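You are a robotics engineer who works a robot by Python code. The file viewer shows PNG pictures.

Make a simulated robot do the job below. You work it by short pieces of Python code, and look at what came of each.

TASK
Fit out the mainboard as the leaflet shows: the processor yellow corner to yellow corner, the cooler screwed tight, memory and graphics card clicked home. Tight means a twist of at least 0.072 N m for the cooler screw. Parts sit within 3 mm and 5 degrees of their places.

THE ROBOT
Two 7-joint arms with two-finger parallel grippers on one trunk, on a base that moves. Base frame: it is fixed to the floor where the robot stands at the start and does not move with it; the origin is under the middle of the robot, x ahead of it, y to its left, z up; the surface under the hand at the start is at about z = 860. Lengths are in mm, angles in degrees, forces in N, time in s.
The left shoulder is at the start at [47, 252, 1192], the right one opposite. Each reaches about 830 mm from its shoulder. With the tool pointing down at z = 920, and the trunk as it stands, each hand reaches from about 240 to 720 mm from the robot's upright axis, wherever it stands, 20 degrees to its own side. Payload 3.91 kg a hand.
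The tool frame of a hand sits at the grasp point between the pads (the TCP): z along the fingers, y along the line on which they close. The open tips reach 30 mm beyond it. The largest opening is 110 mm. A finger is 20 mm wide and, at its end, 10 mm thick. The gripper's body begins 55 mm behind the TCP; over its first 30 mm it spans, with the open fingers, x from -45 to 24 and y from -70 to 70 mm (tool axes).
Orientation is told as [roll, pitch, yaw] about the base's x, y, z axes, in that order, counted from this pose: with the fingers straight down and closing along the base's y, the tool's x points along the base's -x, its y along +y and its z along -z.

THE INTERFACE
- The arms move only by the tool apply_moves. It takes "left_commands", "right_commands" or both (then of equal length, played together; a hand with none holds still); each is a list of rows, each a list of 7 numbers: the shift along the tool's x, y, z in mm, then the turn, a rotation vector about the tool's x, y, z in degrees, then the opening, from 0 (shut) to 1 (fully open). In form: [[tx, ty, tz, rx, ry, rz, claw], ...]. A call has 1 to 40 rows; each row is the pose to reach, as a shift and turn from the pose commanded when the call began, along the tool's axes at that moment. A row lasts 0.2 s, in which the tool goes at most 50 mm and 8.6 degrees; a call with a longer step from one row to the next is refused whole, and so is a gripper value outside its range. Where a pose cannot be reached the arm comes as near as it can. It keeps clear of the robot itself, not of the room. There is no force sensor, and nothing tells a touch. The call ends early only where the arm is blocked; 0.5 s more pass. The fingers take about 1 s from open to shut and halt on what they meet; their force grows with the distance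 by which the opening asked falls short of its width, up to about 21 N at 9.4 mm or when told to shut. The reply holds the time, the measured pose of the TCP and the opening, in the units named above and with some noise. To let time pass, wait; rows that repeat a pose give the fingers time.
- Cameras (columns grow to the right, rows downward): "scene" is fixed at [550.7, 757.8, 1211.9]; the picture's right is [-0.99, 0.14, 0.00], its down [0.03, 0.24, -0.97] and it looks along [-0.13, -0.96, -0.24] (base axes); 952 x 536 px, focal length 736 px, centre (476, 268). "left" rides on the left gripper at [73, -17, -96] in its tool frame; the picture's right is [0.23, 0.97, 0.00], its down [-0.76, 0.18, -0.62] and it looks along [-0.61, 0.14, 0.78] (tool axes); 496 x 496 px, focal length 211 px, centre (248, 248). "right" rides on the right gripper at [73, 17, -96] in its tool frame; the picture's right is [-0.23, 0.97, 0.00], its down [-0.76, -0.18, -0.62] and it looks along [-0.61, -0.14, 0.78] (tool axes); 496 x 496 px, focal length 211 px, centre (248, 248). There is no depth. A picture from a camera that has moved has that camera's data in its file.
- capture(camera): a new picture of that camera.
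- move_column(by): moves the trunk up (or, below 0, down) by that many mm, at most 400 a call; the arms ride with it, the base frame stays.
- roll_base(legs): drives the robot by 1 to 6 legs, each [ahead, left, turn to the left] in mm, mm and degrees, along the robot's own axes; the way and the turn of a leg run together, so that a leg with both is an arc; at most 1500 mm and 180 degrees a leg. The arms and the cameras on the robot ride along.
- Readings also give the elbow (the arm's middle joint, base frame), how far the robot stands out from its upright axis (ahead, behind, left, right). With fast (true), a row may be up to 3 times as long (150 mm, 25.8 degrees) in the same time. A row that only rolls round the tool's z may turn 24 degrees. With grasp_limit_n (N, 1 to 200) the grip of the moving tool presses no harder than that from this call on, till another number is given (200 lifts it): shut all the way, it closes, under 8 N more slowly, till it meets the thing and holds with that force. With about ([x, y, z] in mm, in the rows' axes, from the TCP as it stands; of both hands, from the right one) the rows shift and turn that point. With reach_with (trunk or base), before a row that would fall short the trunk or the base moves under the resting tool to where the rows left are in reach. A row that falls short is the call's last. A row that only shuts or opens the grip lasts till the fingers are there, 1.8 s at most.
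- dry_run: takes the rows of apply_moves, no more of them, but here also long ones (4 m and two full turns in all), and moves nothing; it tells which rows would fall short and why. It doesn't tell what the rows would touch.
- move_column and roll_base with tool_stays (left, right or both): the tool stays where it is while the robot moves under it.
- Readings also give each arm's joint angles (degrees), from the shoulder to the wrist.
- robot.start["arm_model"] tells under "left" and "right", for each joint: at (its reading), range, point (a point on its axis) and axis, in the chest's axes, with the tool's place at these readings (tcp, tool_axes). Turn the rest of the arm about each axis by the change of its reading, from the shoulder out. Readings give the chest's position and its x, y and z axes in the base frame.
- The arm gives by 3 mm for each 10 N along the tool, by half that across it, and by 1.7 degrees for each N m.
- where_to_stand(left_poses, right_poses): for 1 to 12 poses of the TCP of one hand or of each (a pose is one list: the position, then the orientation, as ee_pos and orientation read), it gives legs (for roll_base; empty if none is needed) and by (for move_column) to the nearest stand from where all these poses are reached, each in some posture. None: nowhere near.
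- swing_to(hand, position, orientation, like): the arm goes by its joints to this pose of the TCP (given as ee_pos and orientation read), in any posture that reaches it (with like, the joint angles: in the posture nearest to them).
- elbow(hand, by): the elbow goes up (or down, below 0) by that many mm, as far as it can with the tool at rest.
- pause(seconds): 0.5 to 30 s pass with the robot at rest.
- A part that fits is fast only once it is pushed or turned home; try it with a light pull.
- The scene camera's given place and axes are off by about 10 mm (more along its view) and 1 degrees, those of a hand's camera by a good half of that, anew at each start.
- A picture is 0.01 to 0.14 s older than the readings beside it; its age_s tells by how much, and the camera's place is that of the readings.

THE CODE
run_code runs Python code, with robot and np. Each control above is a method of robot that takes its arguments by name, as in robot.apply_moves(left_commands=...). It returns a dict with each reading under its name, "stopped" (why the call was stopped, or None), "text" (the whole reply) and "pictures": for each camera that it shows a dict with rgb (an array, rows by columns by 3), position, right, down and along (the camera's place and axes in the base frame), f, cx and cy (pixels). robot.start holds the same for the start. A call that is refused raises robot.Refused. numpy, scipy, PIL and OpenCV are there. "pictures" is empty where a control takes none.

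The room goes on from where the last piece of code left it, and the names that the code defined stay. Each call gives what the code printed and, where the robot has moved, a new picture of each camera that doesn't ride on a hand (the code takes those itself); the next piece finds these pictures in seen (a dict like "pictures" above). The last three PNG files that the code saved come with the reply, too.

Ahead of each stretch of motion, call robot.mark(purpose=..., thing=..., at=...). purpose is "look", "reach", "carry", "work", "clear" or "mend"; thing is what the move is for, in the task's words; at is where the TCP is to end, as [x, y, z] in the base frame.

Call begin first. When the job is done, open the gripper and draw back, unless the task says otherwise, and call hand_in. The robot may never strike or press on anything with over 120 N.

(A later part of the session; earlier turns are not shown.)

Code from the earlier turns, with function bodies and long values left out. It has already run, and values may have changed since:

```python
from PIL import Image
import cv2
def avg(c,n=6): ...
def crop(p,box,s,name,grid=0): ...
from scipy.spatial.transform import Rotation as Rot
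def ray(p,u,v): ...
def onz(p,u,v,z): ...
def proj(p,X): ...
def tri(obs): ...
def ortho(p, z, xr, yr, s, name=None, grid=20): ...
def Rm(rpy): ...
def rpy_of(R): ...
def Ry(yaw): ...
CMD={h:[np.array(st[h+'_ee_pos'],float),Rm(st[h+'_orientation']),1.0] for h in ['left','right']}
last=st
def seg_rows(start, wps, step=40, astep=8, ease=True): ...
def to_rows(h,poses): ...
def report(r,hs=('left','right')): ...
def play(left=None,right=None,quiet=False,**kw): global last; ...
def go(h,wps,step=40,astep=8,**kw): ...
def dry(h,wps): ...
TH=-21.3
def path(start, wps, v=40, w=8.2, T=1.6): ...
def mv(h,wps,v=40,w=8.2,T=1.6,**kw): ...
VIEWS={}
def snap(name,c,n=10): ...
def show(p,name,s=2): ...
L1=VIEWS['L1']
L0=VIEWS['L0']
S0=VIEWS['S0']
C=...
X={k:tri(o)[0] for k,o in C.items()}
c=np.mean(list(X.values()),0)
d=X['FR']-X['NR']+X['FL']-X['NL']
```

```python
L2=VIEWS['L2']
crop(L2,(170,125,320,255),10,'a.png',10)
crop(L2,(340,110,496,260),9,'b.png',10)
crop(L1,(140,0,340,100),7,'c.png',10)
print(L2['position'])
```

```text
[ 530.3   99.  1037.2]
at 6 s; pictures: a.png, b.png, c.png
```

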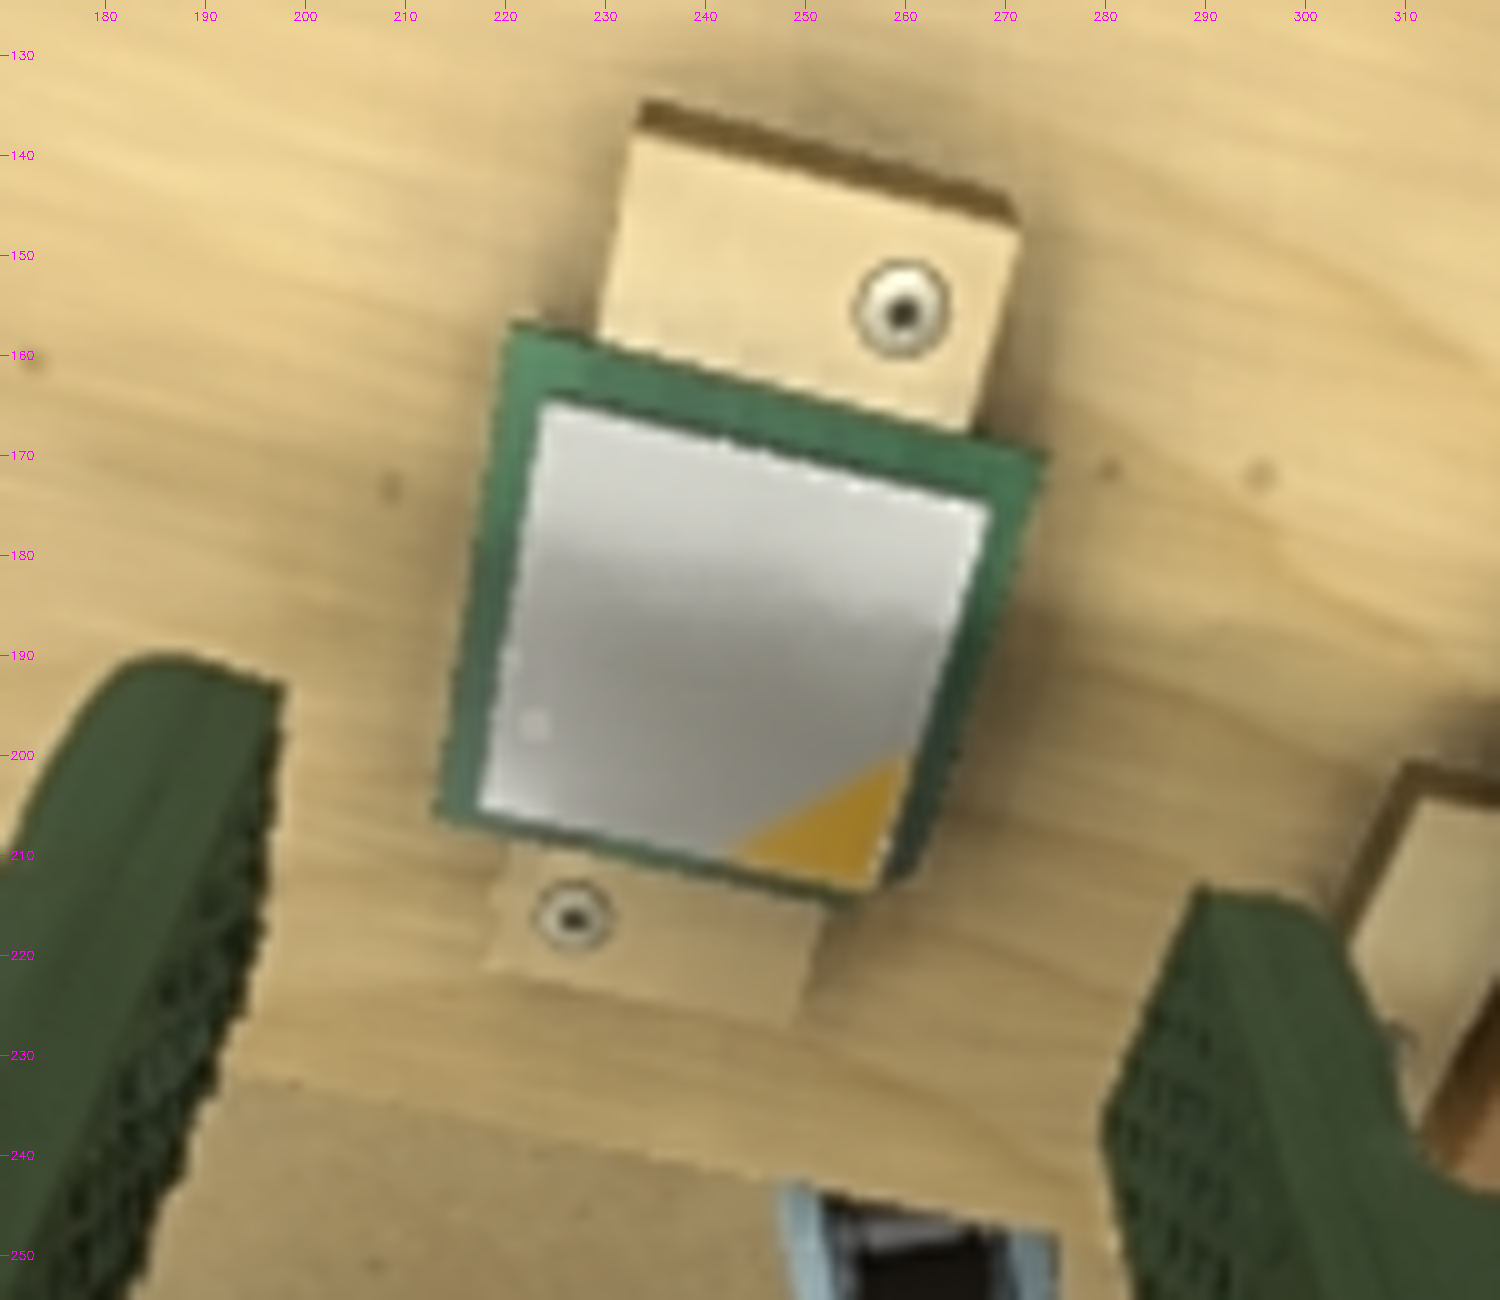

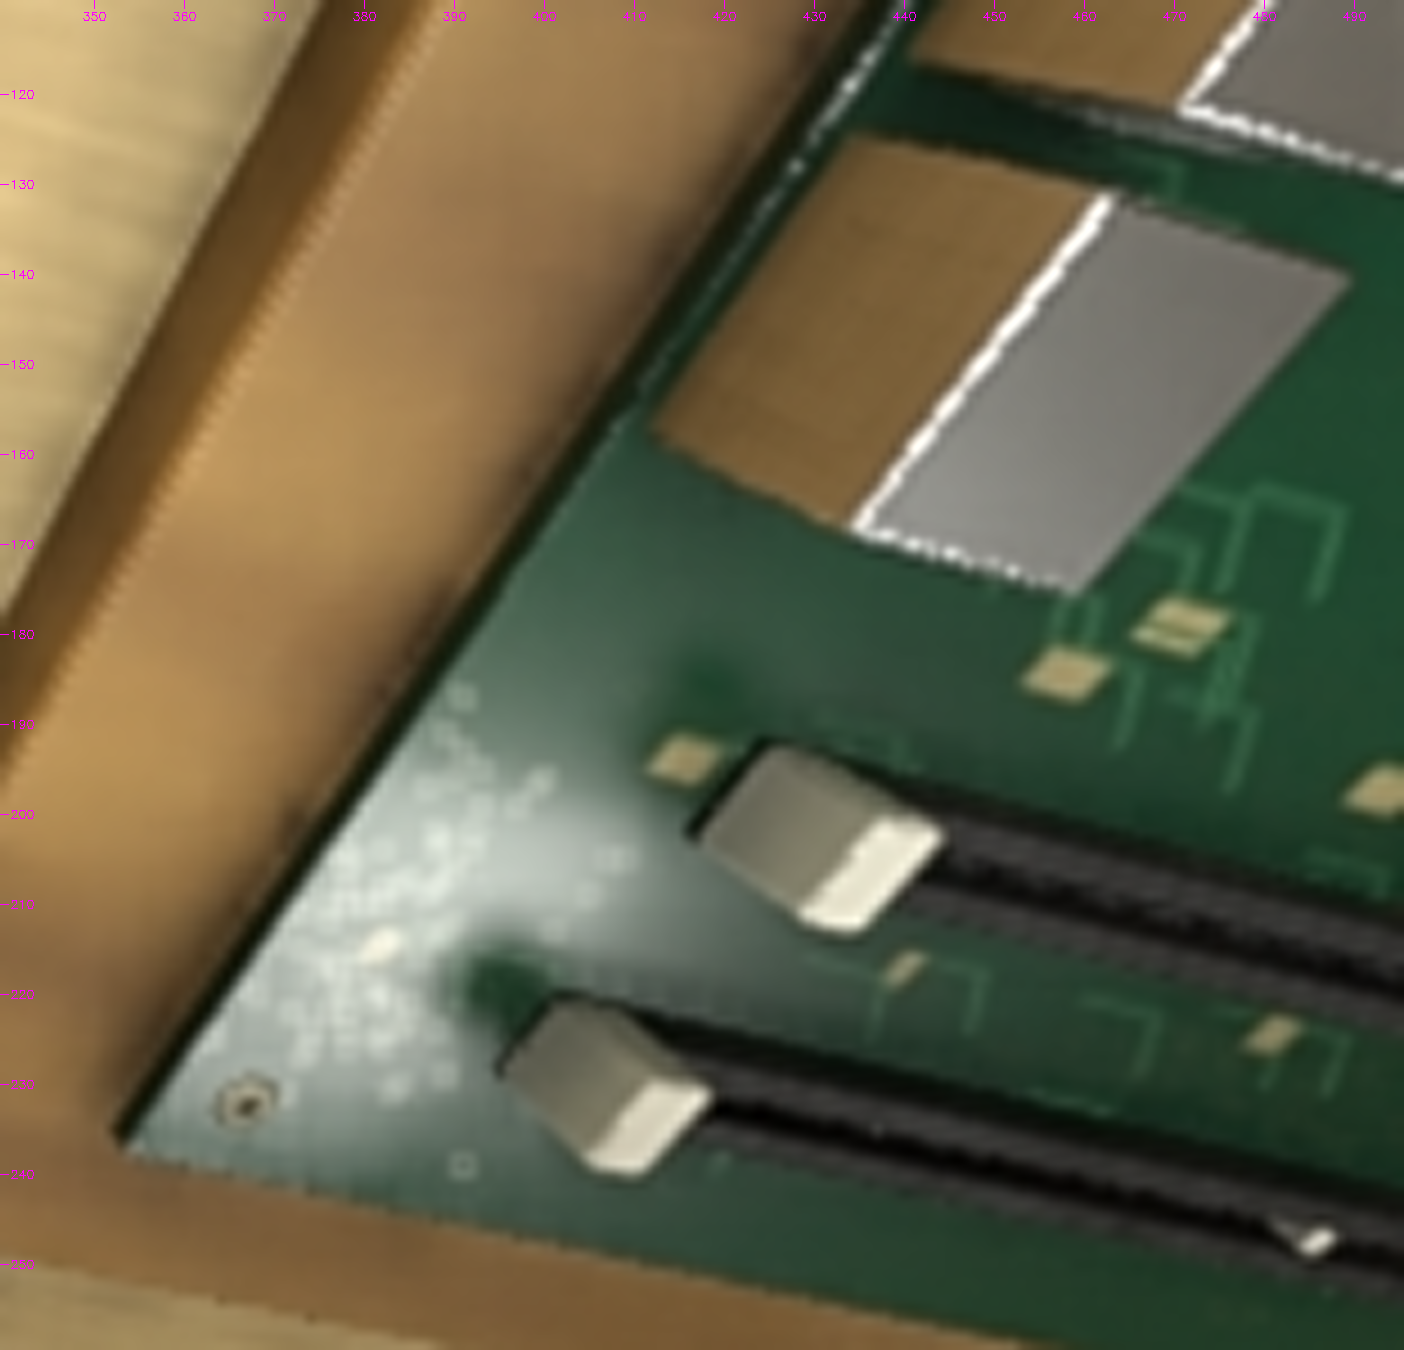

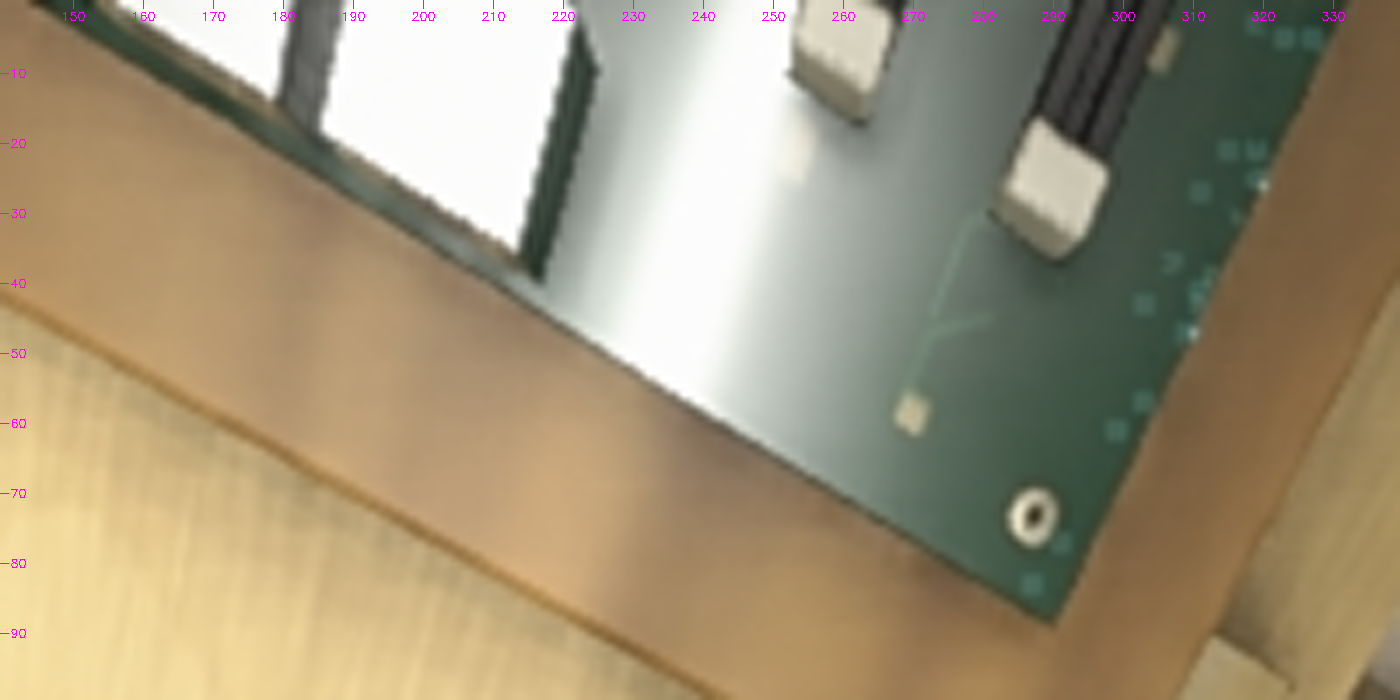

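```python
def orth(M):
    U,_,Vt=np.linalg.svd(M);return U@Vt
CN={'left':(np.array([73.3,-16.8,-96.3]),orth(np.array([[0.2274,0.9738,0],[-0.7613,0.178,-0.6234],[-0.6072,0.1415,0.7818]]).T)),
    'right':(np.array([73.3,16.8,-96.3]),orth(np.array([[-0.2274,0.9738,0],[-0.7613,-0.178,-0.6234],[-0.6072,-0.1415,0.7818]]).T))}
def camR(p): return orth(np.array([p['right'],p['down'],p['along']]).T)
def tool_of(p):
    t,Rc=CN[p['cam']];R=camR(p)@Rc.T
    return p['position']-R@t,R
def rv(v): return Rot.from_rotvec(np.radians(v)).as_matrix()
OBS={}   # point -> {view:(u,v,sigma)}
def ob(view,d,box=None,s=1,sig=0.35):
    for k,(u,v) in d.items():
        if box is not None: u=box[0]+u/s; v=box[1]+v/s
        OBS.setdefault(k,{})[view]=(u,v,sig)
PLANE={}  # point -> plane name
TOBS=[]   # (view, hand, tool point, u, v, sigma)
CAL={'left':np.zeros(6),'right':np.zeros(6),'scene':np.zeros(6)}
DV={};PT={};ZP={}
def vname(v): return 'S' if VIEWS[v]['cam']=='scene' else v
def toolpose(v,dv=None):
    p=VIEWS[v]
    if 'tool' not in p: p['tool']=tool_of(p)
    t,R=p['tool']; d=DV.get(v,np.zeros(6)) if dv is None else dv
    return t+d[:3],rv(d[3:])@R
def campose(v,cal=None,dv=None):
    p=VIEWS[v];c=(cal or CAL)[p['cam']]
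    if p['cam']=='scene': return p['position']+c[:3],rv(c[3:])@camR(p)
    t,R=toolpose(v,dv);tc,Rc=CN[p['cam']]
    return t+R@(tc+c[:3]),R@rv(c[3:])@Rc
def V(v):
    p=dict(VIEWS[v]);t,R=campose(v);p['position']=t;p['right'],p['down'],p['along']=R.T;return p
def BA(sp=0.4,sr=0.08,verbose=True):
    pts=[k for k,o in OBS.items() if len(o)>=2 or (k in PLANE and len(o)>=2)]
    views=sorted({v for k in pts for v in OBS[k]}|{t[0] for t in TOBS}|{t[1] for t in TOBS})
    hv=[v for v in views if VIEWS[v]['cam']!='scene']
    planes=sorted({PLANE[k] for k in pts if k in PLANE})
    for k in pts:
        if k not in PT: PT[k]=tri([(V(v),u,w) for v,(u,w,s) in OBS[k].items()])[0]
    x0=np.r_[CAL['left'],CAL['right'],CAL['scene'],np.concatenate([DV.get(v,np.zeros(6)) for v in hv]),[ZP.get(z,np.mean([PT[k][2] for k in pts if PLANE.get(k)==z])) for z in planes],np.concatenate([PT[k] for k in pts])]
    o1=18+6*len(hv);o2=o1+len(planes)
    ob_=[(i,views.index(v),u,w,s) for i,k in enumerate(pts) for v,(u,w,s) in OBS[k].items()]
    pi=np.array([o[0] for o in ob_]);vi=np.array([o[1] for o in ob_]);uv=np.array([o[2:4] for o in ob_]);sg=np.array([o[4] for o in ob_])
    ff=np.array([[VIEWS[v]['f'],VIEWS[v]['cx'],VIEWS[v]['cy']] for v in views])
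    pl=[(i,planes.index(PLANE[k])) for i,k in enumerate(pts) if k in PLANE]
    pla=np.array([a for a,b in pl],int);plb=np.array([b for a,b in pl],int)
    def res(x,parts=False):
        cal={'left':x[:6],'right':x[6:12],'scene':x[12:18]};dv={v:x[18+6*i:24+6*i] for i,v in enumerate(hv)}
        cp=[campose(v,cal,dv.get(v)) for v in views];ct=np.array([c[0] for c in cp]);cr=np.array([c[1] for c in cp])
        P=x[o2:].reshape(-1,3)
        q=np.einsum('nij,ni->nj',cr[vi],P[pi]-ct[vi])
        e=q[:,:2]/q[:,2:]*ff[vi,:1]+ff[vi,1:]-uv
        te=[]
        for (v,tv,tp,u,w,s) in TOBS:
            t,R=toolpose(tv,dv[tv]);j=views.index(v);q=(t+R@np.array(tp,float)-ct[j])@cr[j]
            te.append((q[:2]/q[2]*ff[j,0]+ff[j,1:]-[u,w])/s)
        if parts: return e,te
        en=e/sg[:,None]; en=en/np.sqrt(np.sqrt(1+(en**2).sum(1,keepdims=True)/6))
        pr=np.r_[x[:18]/np.r_[5,5,5,.6,.6,.6,5,5,5,.6,.6,.6,10,15,10,1,1,1],(x[18:o1].reshape(-1,6)/np.r_[sp,sp,sp,sr,sr,sr]).ravel()]
        return np.r_[en.ravel(),np.ravel(te),pr,(P[pla,2]-x[o1:o2][plb])/0.05]
    # Gauss-Newton with grouped differences
    x=x0.copy();npt=len(pts)
    import scipy.sparse as sps, scipy.sparse.linalg as spl
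    for it in range(12):
        r0=res(x);J=np.zeros((len(r0),len(x)))
        for j in range(o2):
            d=x.copy();d[j]+=1e-4;J[:,j]=(res(d)-r0)/1e-4
        owner=np.r_[np.repeat(pi,2),-np.ones(len(r0)-2*len(pi)-len(pla),int),pla];m=np.where(owner>=0)[0]
        for a in range(3):
            d=x.copy();d[o2+a::3]+=1e-4;dr=(res(d)-r0)/1e-4;J[m,o2+3*owner[m]+a]=dr[m]
        Js=sps.csr_matrix(J);H=(Js.T@Js).toarray()+1e-6*np.eye(len(x));dx=-np.linalg.solve(H,Js.T@r0);x+=dx
        if np.abs(dx).max()<2e-3: break
    sd=np.sqrt(np.diag(np.linalg.inv(H)))
    CAL.update(left=x[:6].copy(),right=x[6:12].copy(),scene=x[12:18].copy())
    for i,v in enumerate(hv): DV[v]=x[18+6*i:24+6*i].copy()
    for i,z in enumerate(planes): ZP[z]=x[o1+i]
    for i,k in enumerate(pts): PT[k]=x[o2+3*i:o2+3*i+3].copy()
    e,te=res(x,True)
    if verbose:
        for i,c in enumerate(CAL): print(c,CAL[c],'sd',sd[6*i:6*i+6])
        for v in views: print(v,DV.get(v,''),'n',(vi==views.index(v)).sum(),'rms',np.sqrt((e[vi==views.index(v)]**2).mean()).round(2) if (vi==views.index(v)).any() else '')
        print({z:round(ZP[z],2) for z in planes})
        print('big',[(pts[pi[i]],views[vi[i]],e[i].round(1).tolist()) for i in np.where(np.linalg.norm(e,axis=1)/sg>3)[0]][:25])
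        if TOBS: print('tool',[(t[0],(np.array(q)*t[5]).round(1).tolist()) for t,q in zip(TOBS,te)])
    return {(pts[pi[i]],views[vi[i]]):e[i] for i in range(len(e))}
ob('L2',dict(lidFL=(543,402),lidFR=(992,508),lidNR=(877,893),lidNL=(479,806),cb2=(904,313),cb1=(574,919),spA=(391,487),spB=(1108,470),spC=(1261,475)),(170,125),10)
ob('L2',dict(bs_NL=(247,1104),padA=(380,946),padB=(686,760),padC=(1067,674),key1=(1317,1243),lat1L=(650,1128),lat2L=(873,873),ioNL=(855,528),ioFL=(1108,196),ioFR=(1353,277),ioNR=(1075,595),bNL=(120,1150)),(340,110),9)
ob('L1',dict(lidNR=(606,755),lidFR=(322,628),lidFL=(226,888),lidNL=(486,1000),cb2=(211,655),cb1=(603,959),spA=(233,1133),spB=(380,487),spC=(399,367),blk2=(900,312),blk1=(1182,140)),(190,100),10)
ob('L1',dict(bs_NL=(1035,515),padA=(911,414),lat1L=(1056,172),ioNL=(520,253),ioFL=(322,130),bNL=(1055,626)),(140,0),7)
ob('L1',dict(sb1=(864,258),sb2=(1035,1057),chR1=(460,357),chR2=(97,221)),(0,100),10)
ob('L0',dict(lidNR=(415,735),lidFR=(285,918),lidFL=(441,1030),lidNL=(578,868),cb2=(289,997),cb1=(569,765),spB=(226,844),spC=(157,814),blk2=(174,459),blk1=(104,224)),(235,80),10)
ob('L0',dict(bs_NL=(1003,606),padA=(966,659),padB=(891,697),padC=(792,685),key1=(615,387),key2=(585,487),lat1L=(899,603),lat2L=(858,688),lat1R=(314,175),lat2R=(296,298),bNL=(1044,598),bs_NR=(251,32),bs_FR=(171,753),bs_FL=(759,1066),ioNL=(911,826),ioFL=(876,879),ioFR=(823,850),ioNR=(858,787),
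  pinL=(708,780),pinR=(341,689),soR=(382,570),soL=(678,862),sb1=(1059,1172),sb2=(1261,1242),chR1=(1071,1265),chR2=(1035,1308),cap1=(233,398),cap6=(205,633),latG=(331,831)),(20,0),5,0.4)
ob('R0',dict(bs_NL=(1186,298),bs_NR=(752,227),bs_FR=(625,598),key1=(946,300),key2=(918,359),lat1L=(1139,333),lat2L=(1101,392),lat1R=(806,280),lat2R=(781,344),pinL=(992,488),blk1=(1259,200),bNL=(1217,281),cap1=(722,408),cap6=(677,531),latG=(722,604),padB=(1104,405) ,sb1=(1171,632),sb2=(1341,623),cb2=(1320,405),rackscrew=(455,188),blk3=(734,105),blk4=(657,150)),(140,80),4,0.5)
del OBS['padB']['R0']
ob('S0',dict(lidNR=(928,192),lidFR=(472,152),lidFL=(362,380),lidNL=(852,420),cb2=(294,257),cb1=(1028,423)),(440,420),14,0.5)
ob('S0',dict(pinL=(751,652),pinR=(619,170),soR=(1060,312),soL=(282,745),cap6=(613,135)),(410,315),18,0.5)
ob('S0',dict(bs_NL=(1073,787),key1=(1091,598),key2=(994,590),blk1=(1225,900),blk2=(1125,944),blk3=(1339,551),rackscrew=(1241,397),bNL=(1103,806),padA=(996,777),lat1L=(1032,680),lat2L=(927,674),bs_FL=(316,731),ioNL=(802,682),ioFL=(712,677)),(300,230),5,0.6)
ob('S0',dict(sb2=(584,308)),(170,400),4,0.6)
for k in ['lidFL','lidFR','lidNL','lidNR']:PLANE[k]='lid'
for k in ['spA','spB','spC']:PLANE[k]='table'
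for k in ['padA','padB','padC','bNL']:PLANE[k]='board'
for k in ['lat1L','lat2L','lat1R','lat2R']:PLANE[k]='latch'
for k in ['bs_NL','bs_NR','bs_FL','bs_FR']:PLANE[k]='bs'
E=BA()
for k,p in PT.items(): print(k,p)
```

```text
left [-6.49  5.04  4.54  0.12  0.22 -0.27] sd [0.89 0.74 3.48 0.13 0.17 0.32]
right [-2.16  9.23 -5.32 -0.14  0.21 -0.08] sd [2.53 2.14 3.52 0.24 0.29 0.32]
scene [  1.51 -23.31  -3.05   0.25  -1.01  -0.43] sd [4.   3.33 4.27 0.19 0.24 0.32]
L0 [ 0.13  0.07  0.31  0.01 -0.03  0.02] n 39 rms 0.2
L1 [-0.05 -0.21 -0.29 -0.03  0.01  0.01] n 21 rms 2.93
L2 [-0.09  0.09 -0.05  0.02 -0.01 -0.02] n 21 rms 0.15
R0 [ 0.01  0.06  0.03 -0.    0.01 -0.  ] n 20 rms 0.17
S0  n 26 rms 0.27
{'board': np.float64(887.5), 'bs': np.float64(887.57), 'latch': np.float64(902.01), 'lid': np.float64(879.83), 'table': np.float64(863.56)}
big [('spA', 'L1', [9.5, -16.4])]
lidFL [478.58 119.74 879.83]
lidFR [466.94  89.25 879.83]
lidNR [436.36 100.87 879.83]
lidNL [448.35 131.41 879.83]
cb2 [480.01  94.16 875.85]
cb1 [435.11 126.57 875.99]
spA [469.02 135.99 863.56]
spB [462.6   78.98 863.56]
spC [460.59  66.95 863.56]
bs_NL [411.74  12.6  887.57]
padA [427.24   4.66 887.5 ]
padB [441.79 -15.34 887.5 ]
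padC [445.29 -42.48 887.5 ]
key1 [387.79 -84.57 894.16]
lat1L [415.88 -12.88 902.01]
lat2L [438.19 -21.47 902.01]
ioNL [468.83  -3.33 909.64]
ioFL [486.89 -10.52 909.17]
ioFR [480.67 -26.22 909.8 ]
ioNR [462.57 -19.27 909.54]
bNL [407.53  22.93 887.5 ]
blk2 [409.59  57.02 872.29]
blk1 [384.78  40.75 872.41]
sb1 [597.83  62.78 880.46]
sb2 [612.96 149.59 879.43]
chR1 [654.46  77.72 865.47]
chR2 [679.31  66.03 871.13]
key2 [409.99 -93.07 893.91]
lat1R [ 365.24 -141.66  902.01]
lat2R [ 387.53 -150.38  902.01]
bs_NR [ 345.32 -157.7   887.57]
bs_FR [ 505.95 -219.95  887.57]
bs_FL [572.71 -49.99 887.57]
pinL [470.85 -60.26 906.1 ]
pinR [ 469.62 -155.53  906.68]
soR [ 439.92 -144.21  898.06]
soL [500.38 -72.38 897.23]
cap1 [ 410.95 -172.67  896.81]
cap6 [ 466.72 -194.29  896.47]
latG [ 515.64 -174.24  894.9 ]
rackscrew [ 307.43 -265.89  882.57]
blk3 [ 306.19 -159.97  872.69]
at 6 s; pictures: none, as the robot has not moved
```

```python
del OBS['spA']['L1']; del OBS['chR1']['L0']
def overlay(p,box,s,name,segs=(),pts=(),grid=10,gain=1.0,gamma=1.0):
    x0,y0,x1,y1=box
    rgb=p['rgb'][y0:y1,x0:x1].astype(np.float32)
    rgb=np.clip(255*(rgb*gain/255)**gamma,0,255).astype(np.uint8)
    im=np.ascontiguousarray(cv2.resize(rgb,None,fx=s,fy=s,interpolation=cv2.INTER_CUBIC))
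    f=lambda X:((proj(p,X)-[x0,y0])*s-0.5)
    for sg in segs:
        col=(255,0,0)
        if isinstance(sg,tuple): sg,col=sg
        q=f(np.array(sg,float)); cv2.polylines(im,[np.round(q*16).astype(np.int32)],False,col,1,cv2.LINE_AA,4)
    for X in pts:
        q=f(X); cv2.drawMarker(im,(int(round(q[0])),int(round(q[1]))),(255,0,255),cv2.MARKER_CROSS,9,1)
    if grid:
        for x in range((x0//grid+1)*grid,x1,grid):
            X=int((x-x0)*s); cv2.line(im,(X,0),(X,8),(255,0,255),1); cv2.putText(im,str(x),(X-12,20),0,0.4,(255,0,255),1)
        for y in range((y0//grid+1)*grid,y1,grid):
            Y=int((y-y0)*s); cv2.line(im,(0,Y),(8,Y),(255,0,255),1); cv2.putText(im,str(y),(10,Y+4),0,0.4,(255,0,255),1)
    if name: Image.fromarray(im).save(name)
    return im
def fingers(v,w=None):
    t,R=toolpose(v); h=VIEWS[v]['cam']; w=VIEWS[v]['read'][h+'_gripper_width'] if w is None else w
    out=[]
    for s in (-1,1):
        y=s*w/2
        out.append([t+R@np.array(q) for q in [(10,y,0),(10,y,30),(-10,y,30),(-10,y,0)]])
        out.append([t+R@np.array(q) for q in [(10,y,30),(10,y+s*10,30),(-10,y+s*10,30),(-10,y,30)]])
    return out
overlay(V('L2'),(160,175,330,275),9,'a.png',fingers('L2'),gamma=0.7)
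overlay(V('S1'),(425,270,570,335),10,'b.png',fingers('L1'),gamma=0.7)
overlay(V('S2'),(445,370,535,470),12,'c.png',fingers('L2'),gamma=0.8)
```

```text
at 6 s; pictures: a.png, b.png, c.png
```

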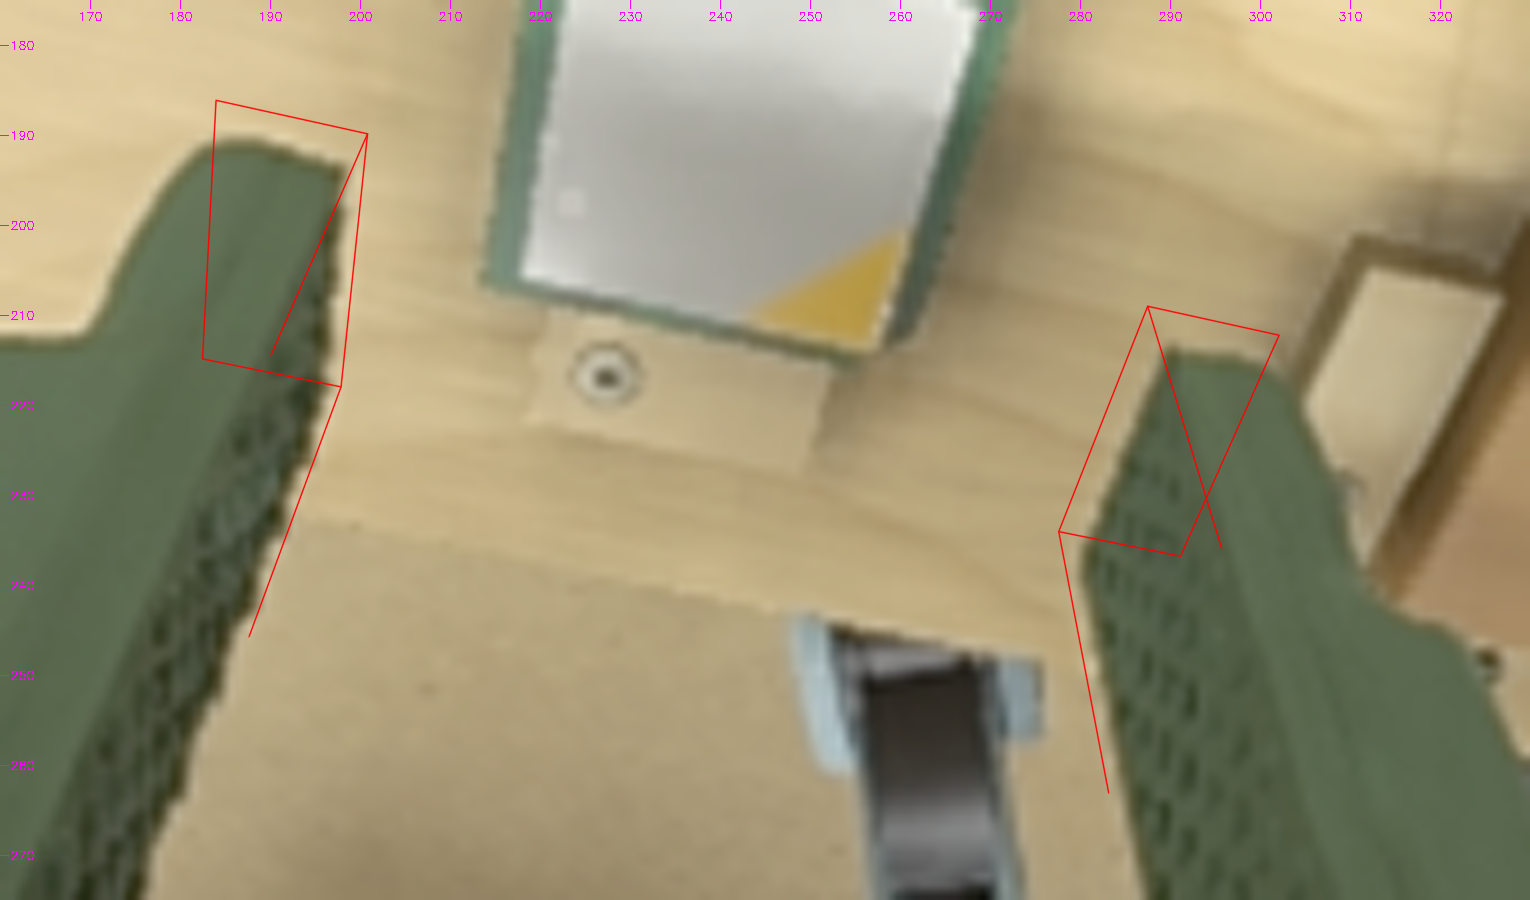

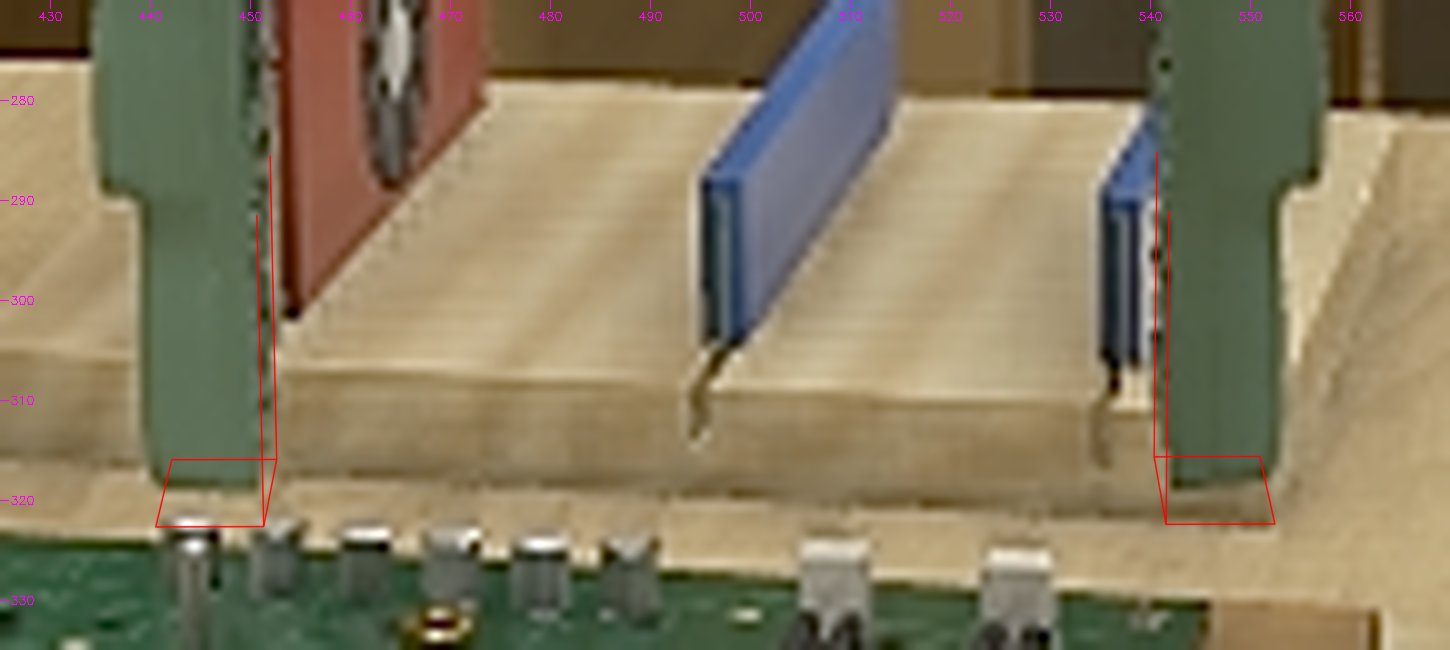

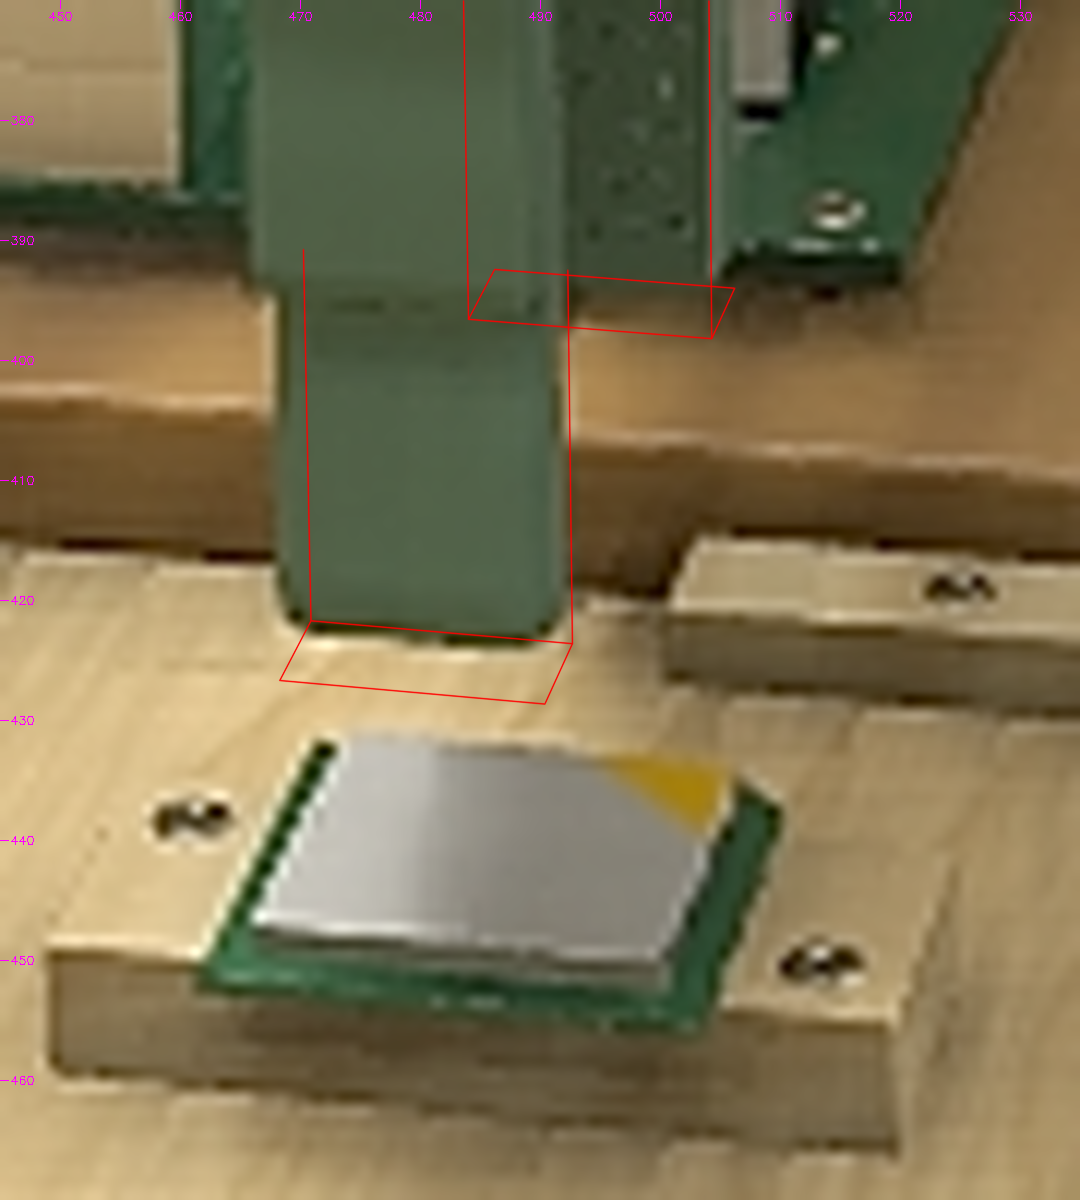

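```python
TOBS[:]=[('L2','L2',(-10.3,27.65,30),280.3,237.2,0.8),('L2','L2',(10,27.65,29.5),290.2,213.3,0.8),('L2','L2',(10,-27.65,29.5),198.1,193.3,0.8),
('S0','L2',(0,-37.2,29.6),480.0,423.1,0.6),('S0','L1',(-9.8,-46.8,29.4),445.5,318.9,0.6),('S0','L1',(-9.8,46.8,29.4),547.2,318.7,0.6)]
E=BA()
for k in ['lidFL','lidFR','lidNR','lidNL','cb1','cb2','pinL','pinR','soL','soR','key1','key2','lat1L','lat1R','lat2L','lat2R','bs_NL','bs_NR','bs_FL','bs_FR']: print(k,PT[k])
def ang(d): return np.degrees(np.arctan2(d[1],d[0]))
print(ang(PT['bs_FL']-PT['bs_NL']+PT['bs_FR']-PT['bs_NR']),ang(PT['bs_NL']-PT['bs_NR']+PT['bs_FL']-PT['bs_FR'])-90)
print(ang(PT['lidFL']-PT['lidNL']+PT['lidFR']-PT['lidNR']),ang(PT['lidNL']-PT['lidNR']+PT['lidFL']-PT['lidFR'])-90)
overlay(V('L2'),(160,140,330,275),9,'a.png',fingers('L2'),gamma=0.7)
overlay(V('L0'),(100,105,170,180),18,'b.png',gamma=0.7)
for v in ['L0','L1','L2']: print(v,toolpose(v)[0]-VIEWS[v]['cmd']['left'][0],toolpose(v)[0]-VIEWS[v]['read']['left_ee_pos'],rpy_of(toolpose(v)[1]))
```

```text
left [-6.48  4.94  8.94  0.05  0.18 -0.07] sd [0.56 0.51 0.61 0.11 0.14 0.26]
right [-2.03 10.76 -1.31 -0.14  0.3   0.12] sd [2.26 2.   2.   0.24 0.28 0.27]
scene [  3.4  -24.72  -5.     0.39  -1.02  -0.6 ] sd [3.09 2.51 2.35 0.17 0.17 0.26]
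L0 [ 0.13  0.2   0.24  0.02 -0.03  0.03] n 38 rms 0.21
L1 [-0.   -0.11 -0.32 -0.02  0.   -0.01] n 19 rms 0.2
L2 [-0.15 -0.14  0.08  0.01 -0.02 -0.  ] n 20 rms 0.14
R0 [ 0.01  0.07  0.01 -0.    0.01 -0.01] n 20 rms 0.17
S0  n 26 rms 0.29
{'board': np.float64(883.92), 'bs': np.float64(883.95), 'latch': np.float64(898.37), 'lid': np.float64(876.35), 'table': np.float64(859.89)}
big []
tool [('L2', [-1.7, 0.6]), ('L2', [-1.2, -0.8]), ('L2', [1.5, -0.0]), ('S0', [-0.3, 0.3]), ('S0', [0.2, -0.3]), ('S0', [0.2, -0.5])]
lidFL [478.72 119.52 876.35]
lidFR [467.02  89.2  876.36]
lidNR [436.59 100.87 876.35]
lidNL [448.64 131.24 876.35]
cb1 [435.4  126.48 872.5 ]
cb2 [480.06  94.05 872.38]
pinL [470.46 -59.94 902.39]
pinR [ 468.96 -155.05  902.72]
soL [499.93 -72.16 893.46]
soR [ 439.34 -143.63  894.14]
key1 [387.5  -83.85 890.6 ]
key2 [409.62 -92.43 890.2 ]
lat1L [415.77 -12.41 898.37]
lat1R [ 364.83 -140.68  898.36]
lat2L [437.96 -21.07 898.36]
lat2R [ 387.03 -149.46  898.36]
bs_NL [411.72  13.   883.95]
bs_NR [ 344.93 -156.58  883.94]
bs_FL [572.22 -50.01 883.94]
bs_FR [ 504.88 -219.2   883.94]
-21.407371388455285 -21.60197436203248
-21.14033453356764 -21.36931186953906
L0 [-0.67  1.53  0.01] [-0.67  1.53  0.01] [-0.05 -0.02 -0.02]
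L1 [-0.83  2.3   1.17] [-0.53  0.2   0.37] [-0.24 -0.03 80.08]
L2 [-0.62  2.74  1.01] [-0.7   1.93  0.61] [ -0.09  -0.03 158.89]
at 6 s; pictures: a.png, b.png
```

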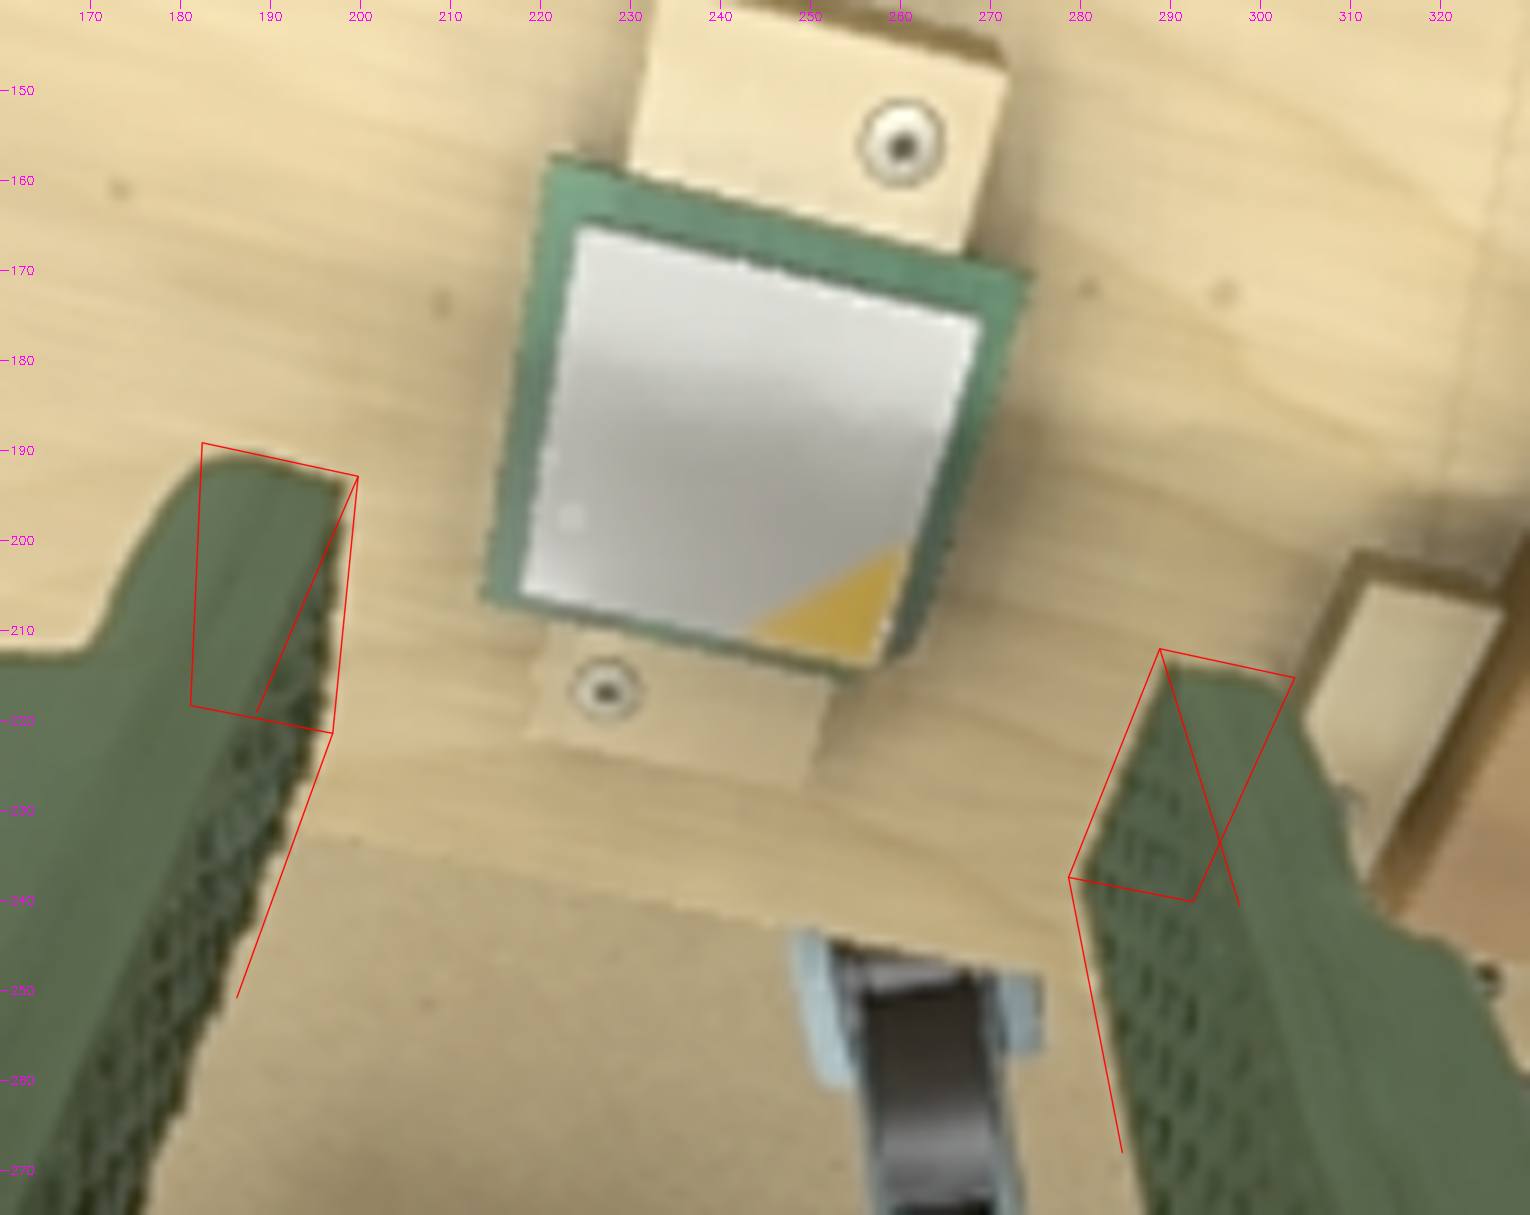

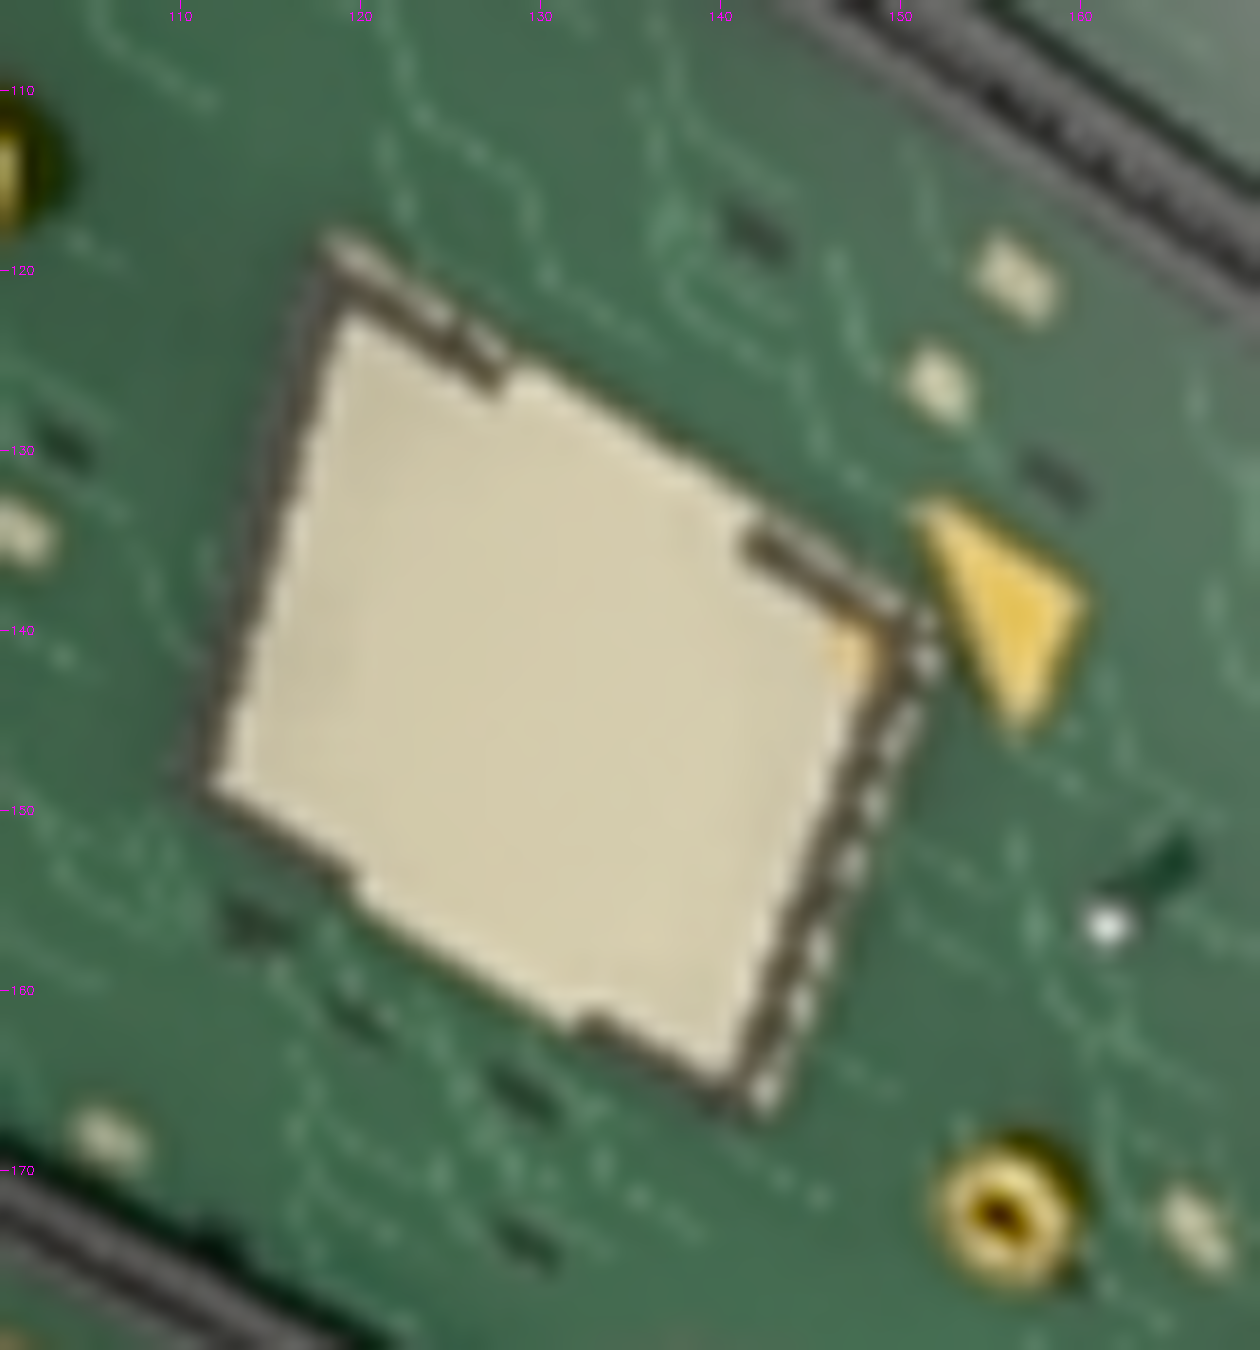

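```python
OFF={h:[np.zeros(3),np.eye(3)] for h in CMD}
def upd(v):
    h=VIEWS[v]['cam'];t,R=toolpose(v);c=VIEWS[v]['cmd'][h]
    OFF[h]=[t-c[0],R@c[1].T]
    print(v,'true',t,rpy_of(R),'off',OFF[h][0],np.degrees(Rot.from_matrix(OFF[h][1]).as_rotvec()))
def A(h,wps):
    out=[]
    for w in wps:
        w=list(w)
        if w[0] is not None: w[0]=np.array(w[0],float)-OFF[h][0]
        if w[1] is not None: w[1]=OFF[h][1].T@w[1]
        out.append(tuple(w))
    return out
def am(h,wps,**kw): return mv(h,A(h,wps),**kw)
upd('L2')
TH=-21.5
cpu=np.mean([PT[k] for k in ['lidFL','lidFR','lidNR','lidNL']],0);print(cpu)
robot.mark(purpose='reach',thing='processor',at=[457.7,110.2,904.2])
am('left',[([cpu[0],cpu[1],922],Ry(158.7),42/110),([cpu[0],cpu[1],904.3],None,None,10)],v=20)
snap('L3','left');snap('S3','scene');upd('L3')
lid=[PT[k] for k in ['lidFL','lidFR','lidNR','lidNL','lidFL']]
overlay(V('L3'),(170,160,320,275),10,'a.png',fingers('L3')+[(lid,(255,0,255))],gamma=0.7)
overlay(V('S3'),(445,400,535,470),12,'b.png',fingers('L3'),gamma=0.8)
```

```text
L2 true [455.7  109.73 941.01] [ -0.09  -0.03 158.89] off [-0.62  2.74  1.01] [ 0.09 -0.01  0.19]
[457.74 110.21 876.35]
left meas [458.4, 108.5, 903.7] [-0.1, -0.2, 158.4] w 41.8 | meas-cmd [0.03 1.03 0.41] | q [102.8, 29.7, -97.1, 102.7, -99.1, 81.0, 52.6]
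t 7.0 stopped: None
L3 true [456.96 109.85 903.4 ] [ -0.09  -0.1  158.41] off [-1.4   2.37  0.11] [ 0.21  0.05 -0.11]
at 7 s; pictures: scene, a.png, b.png
```

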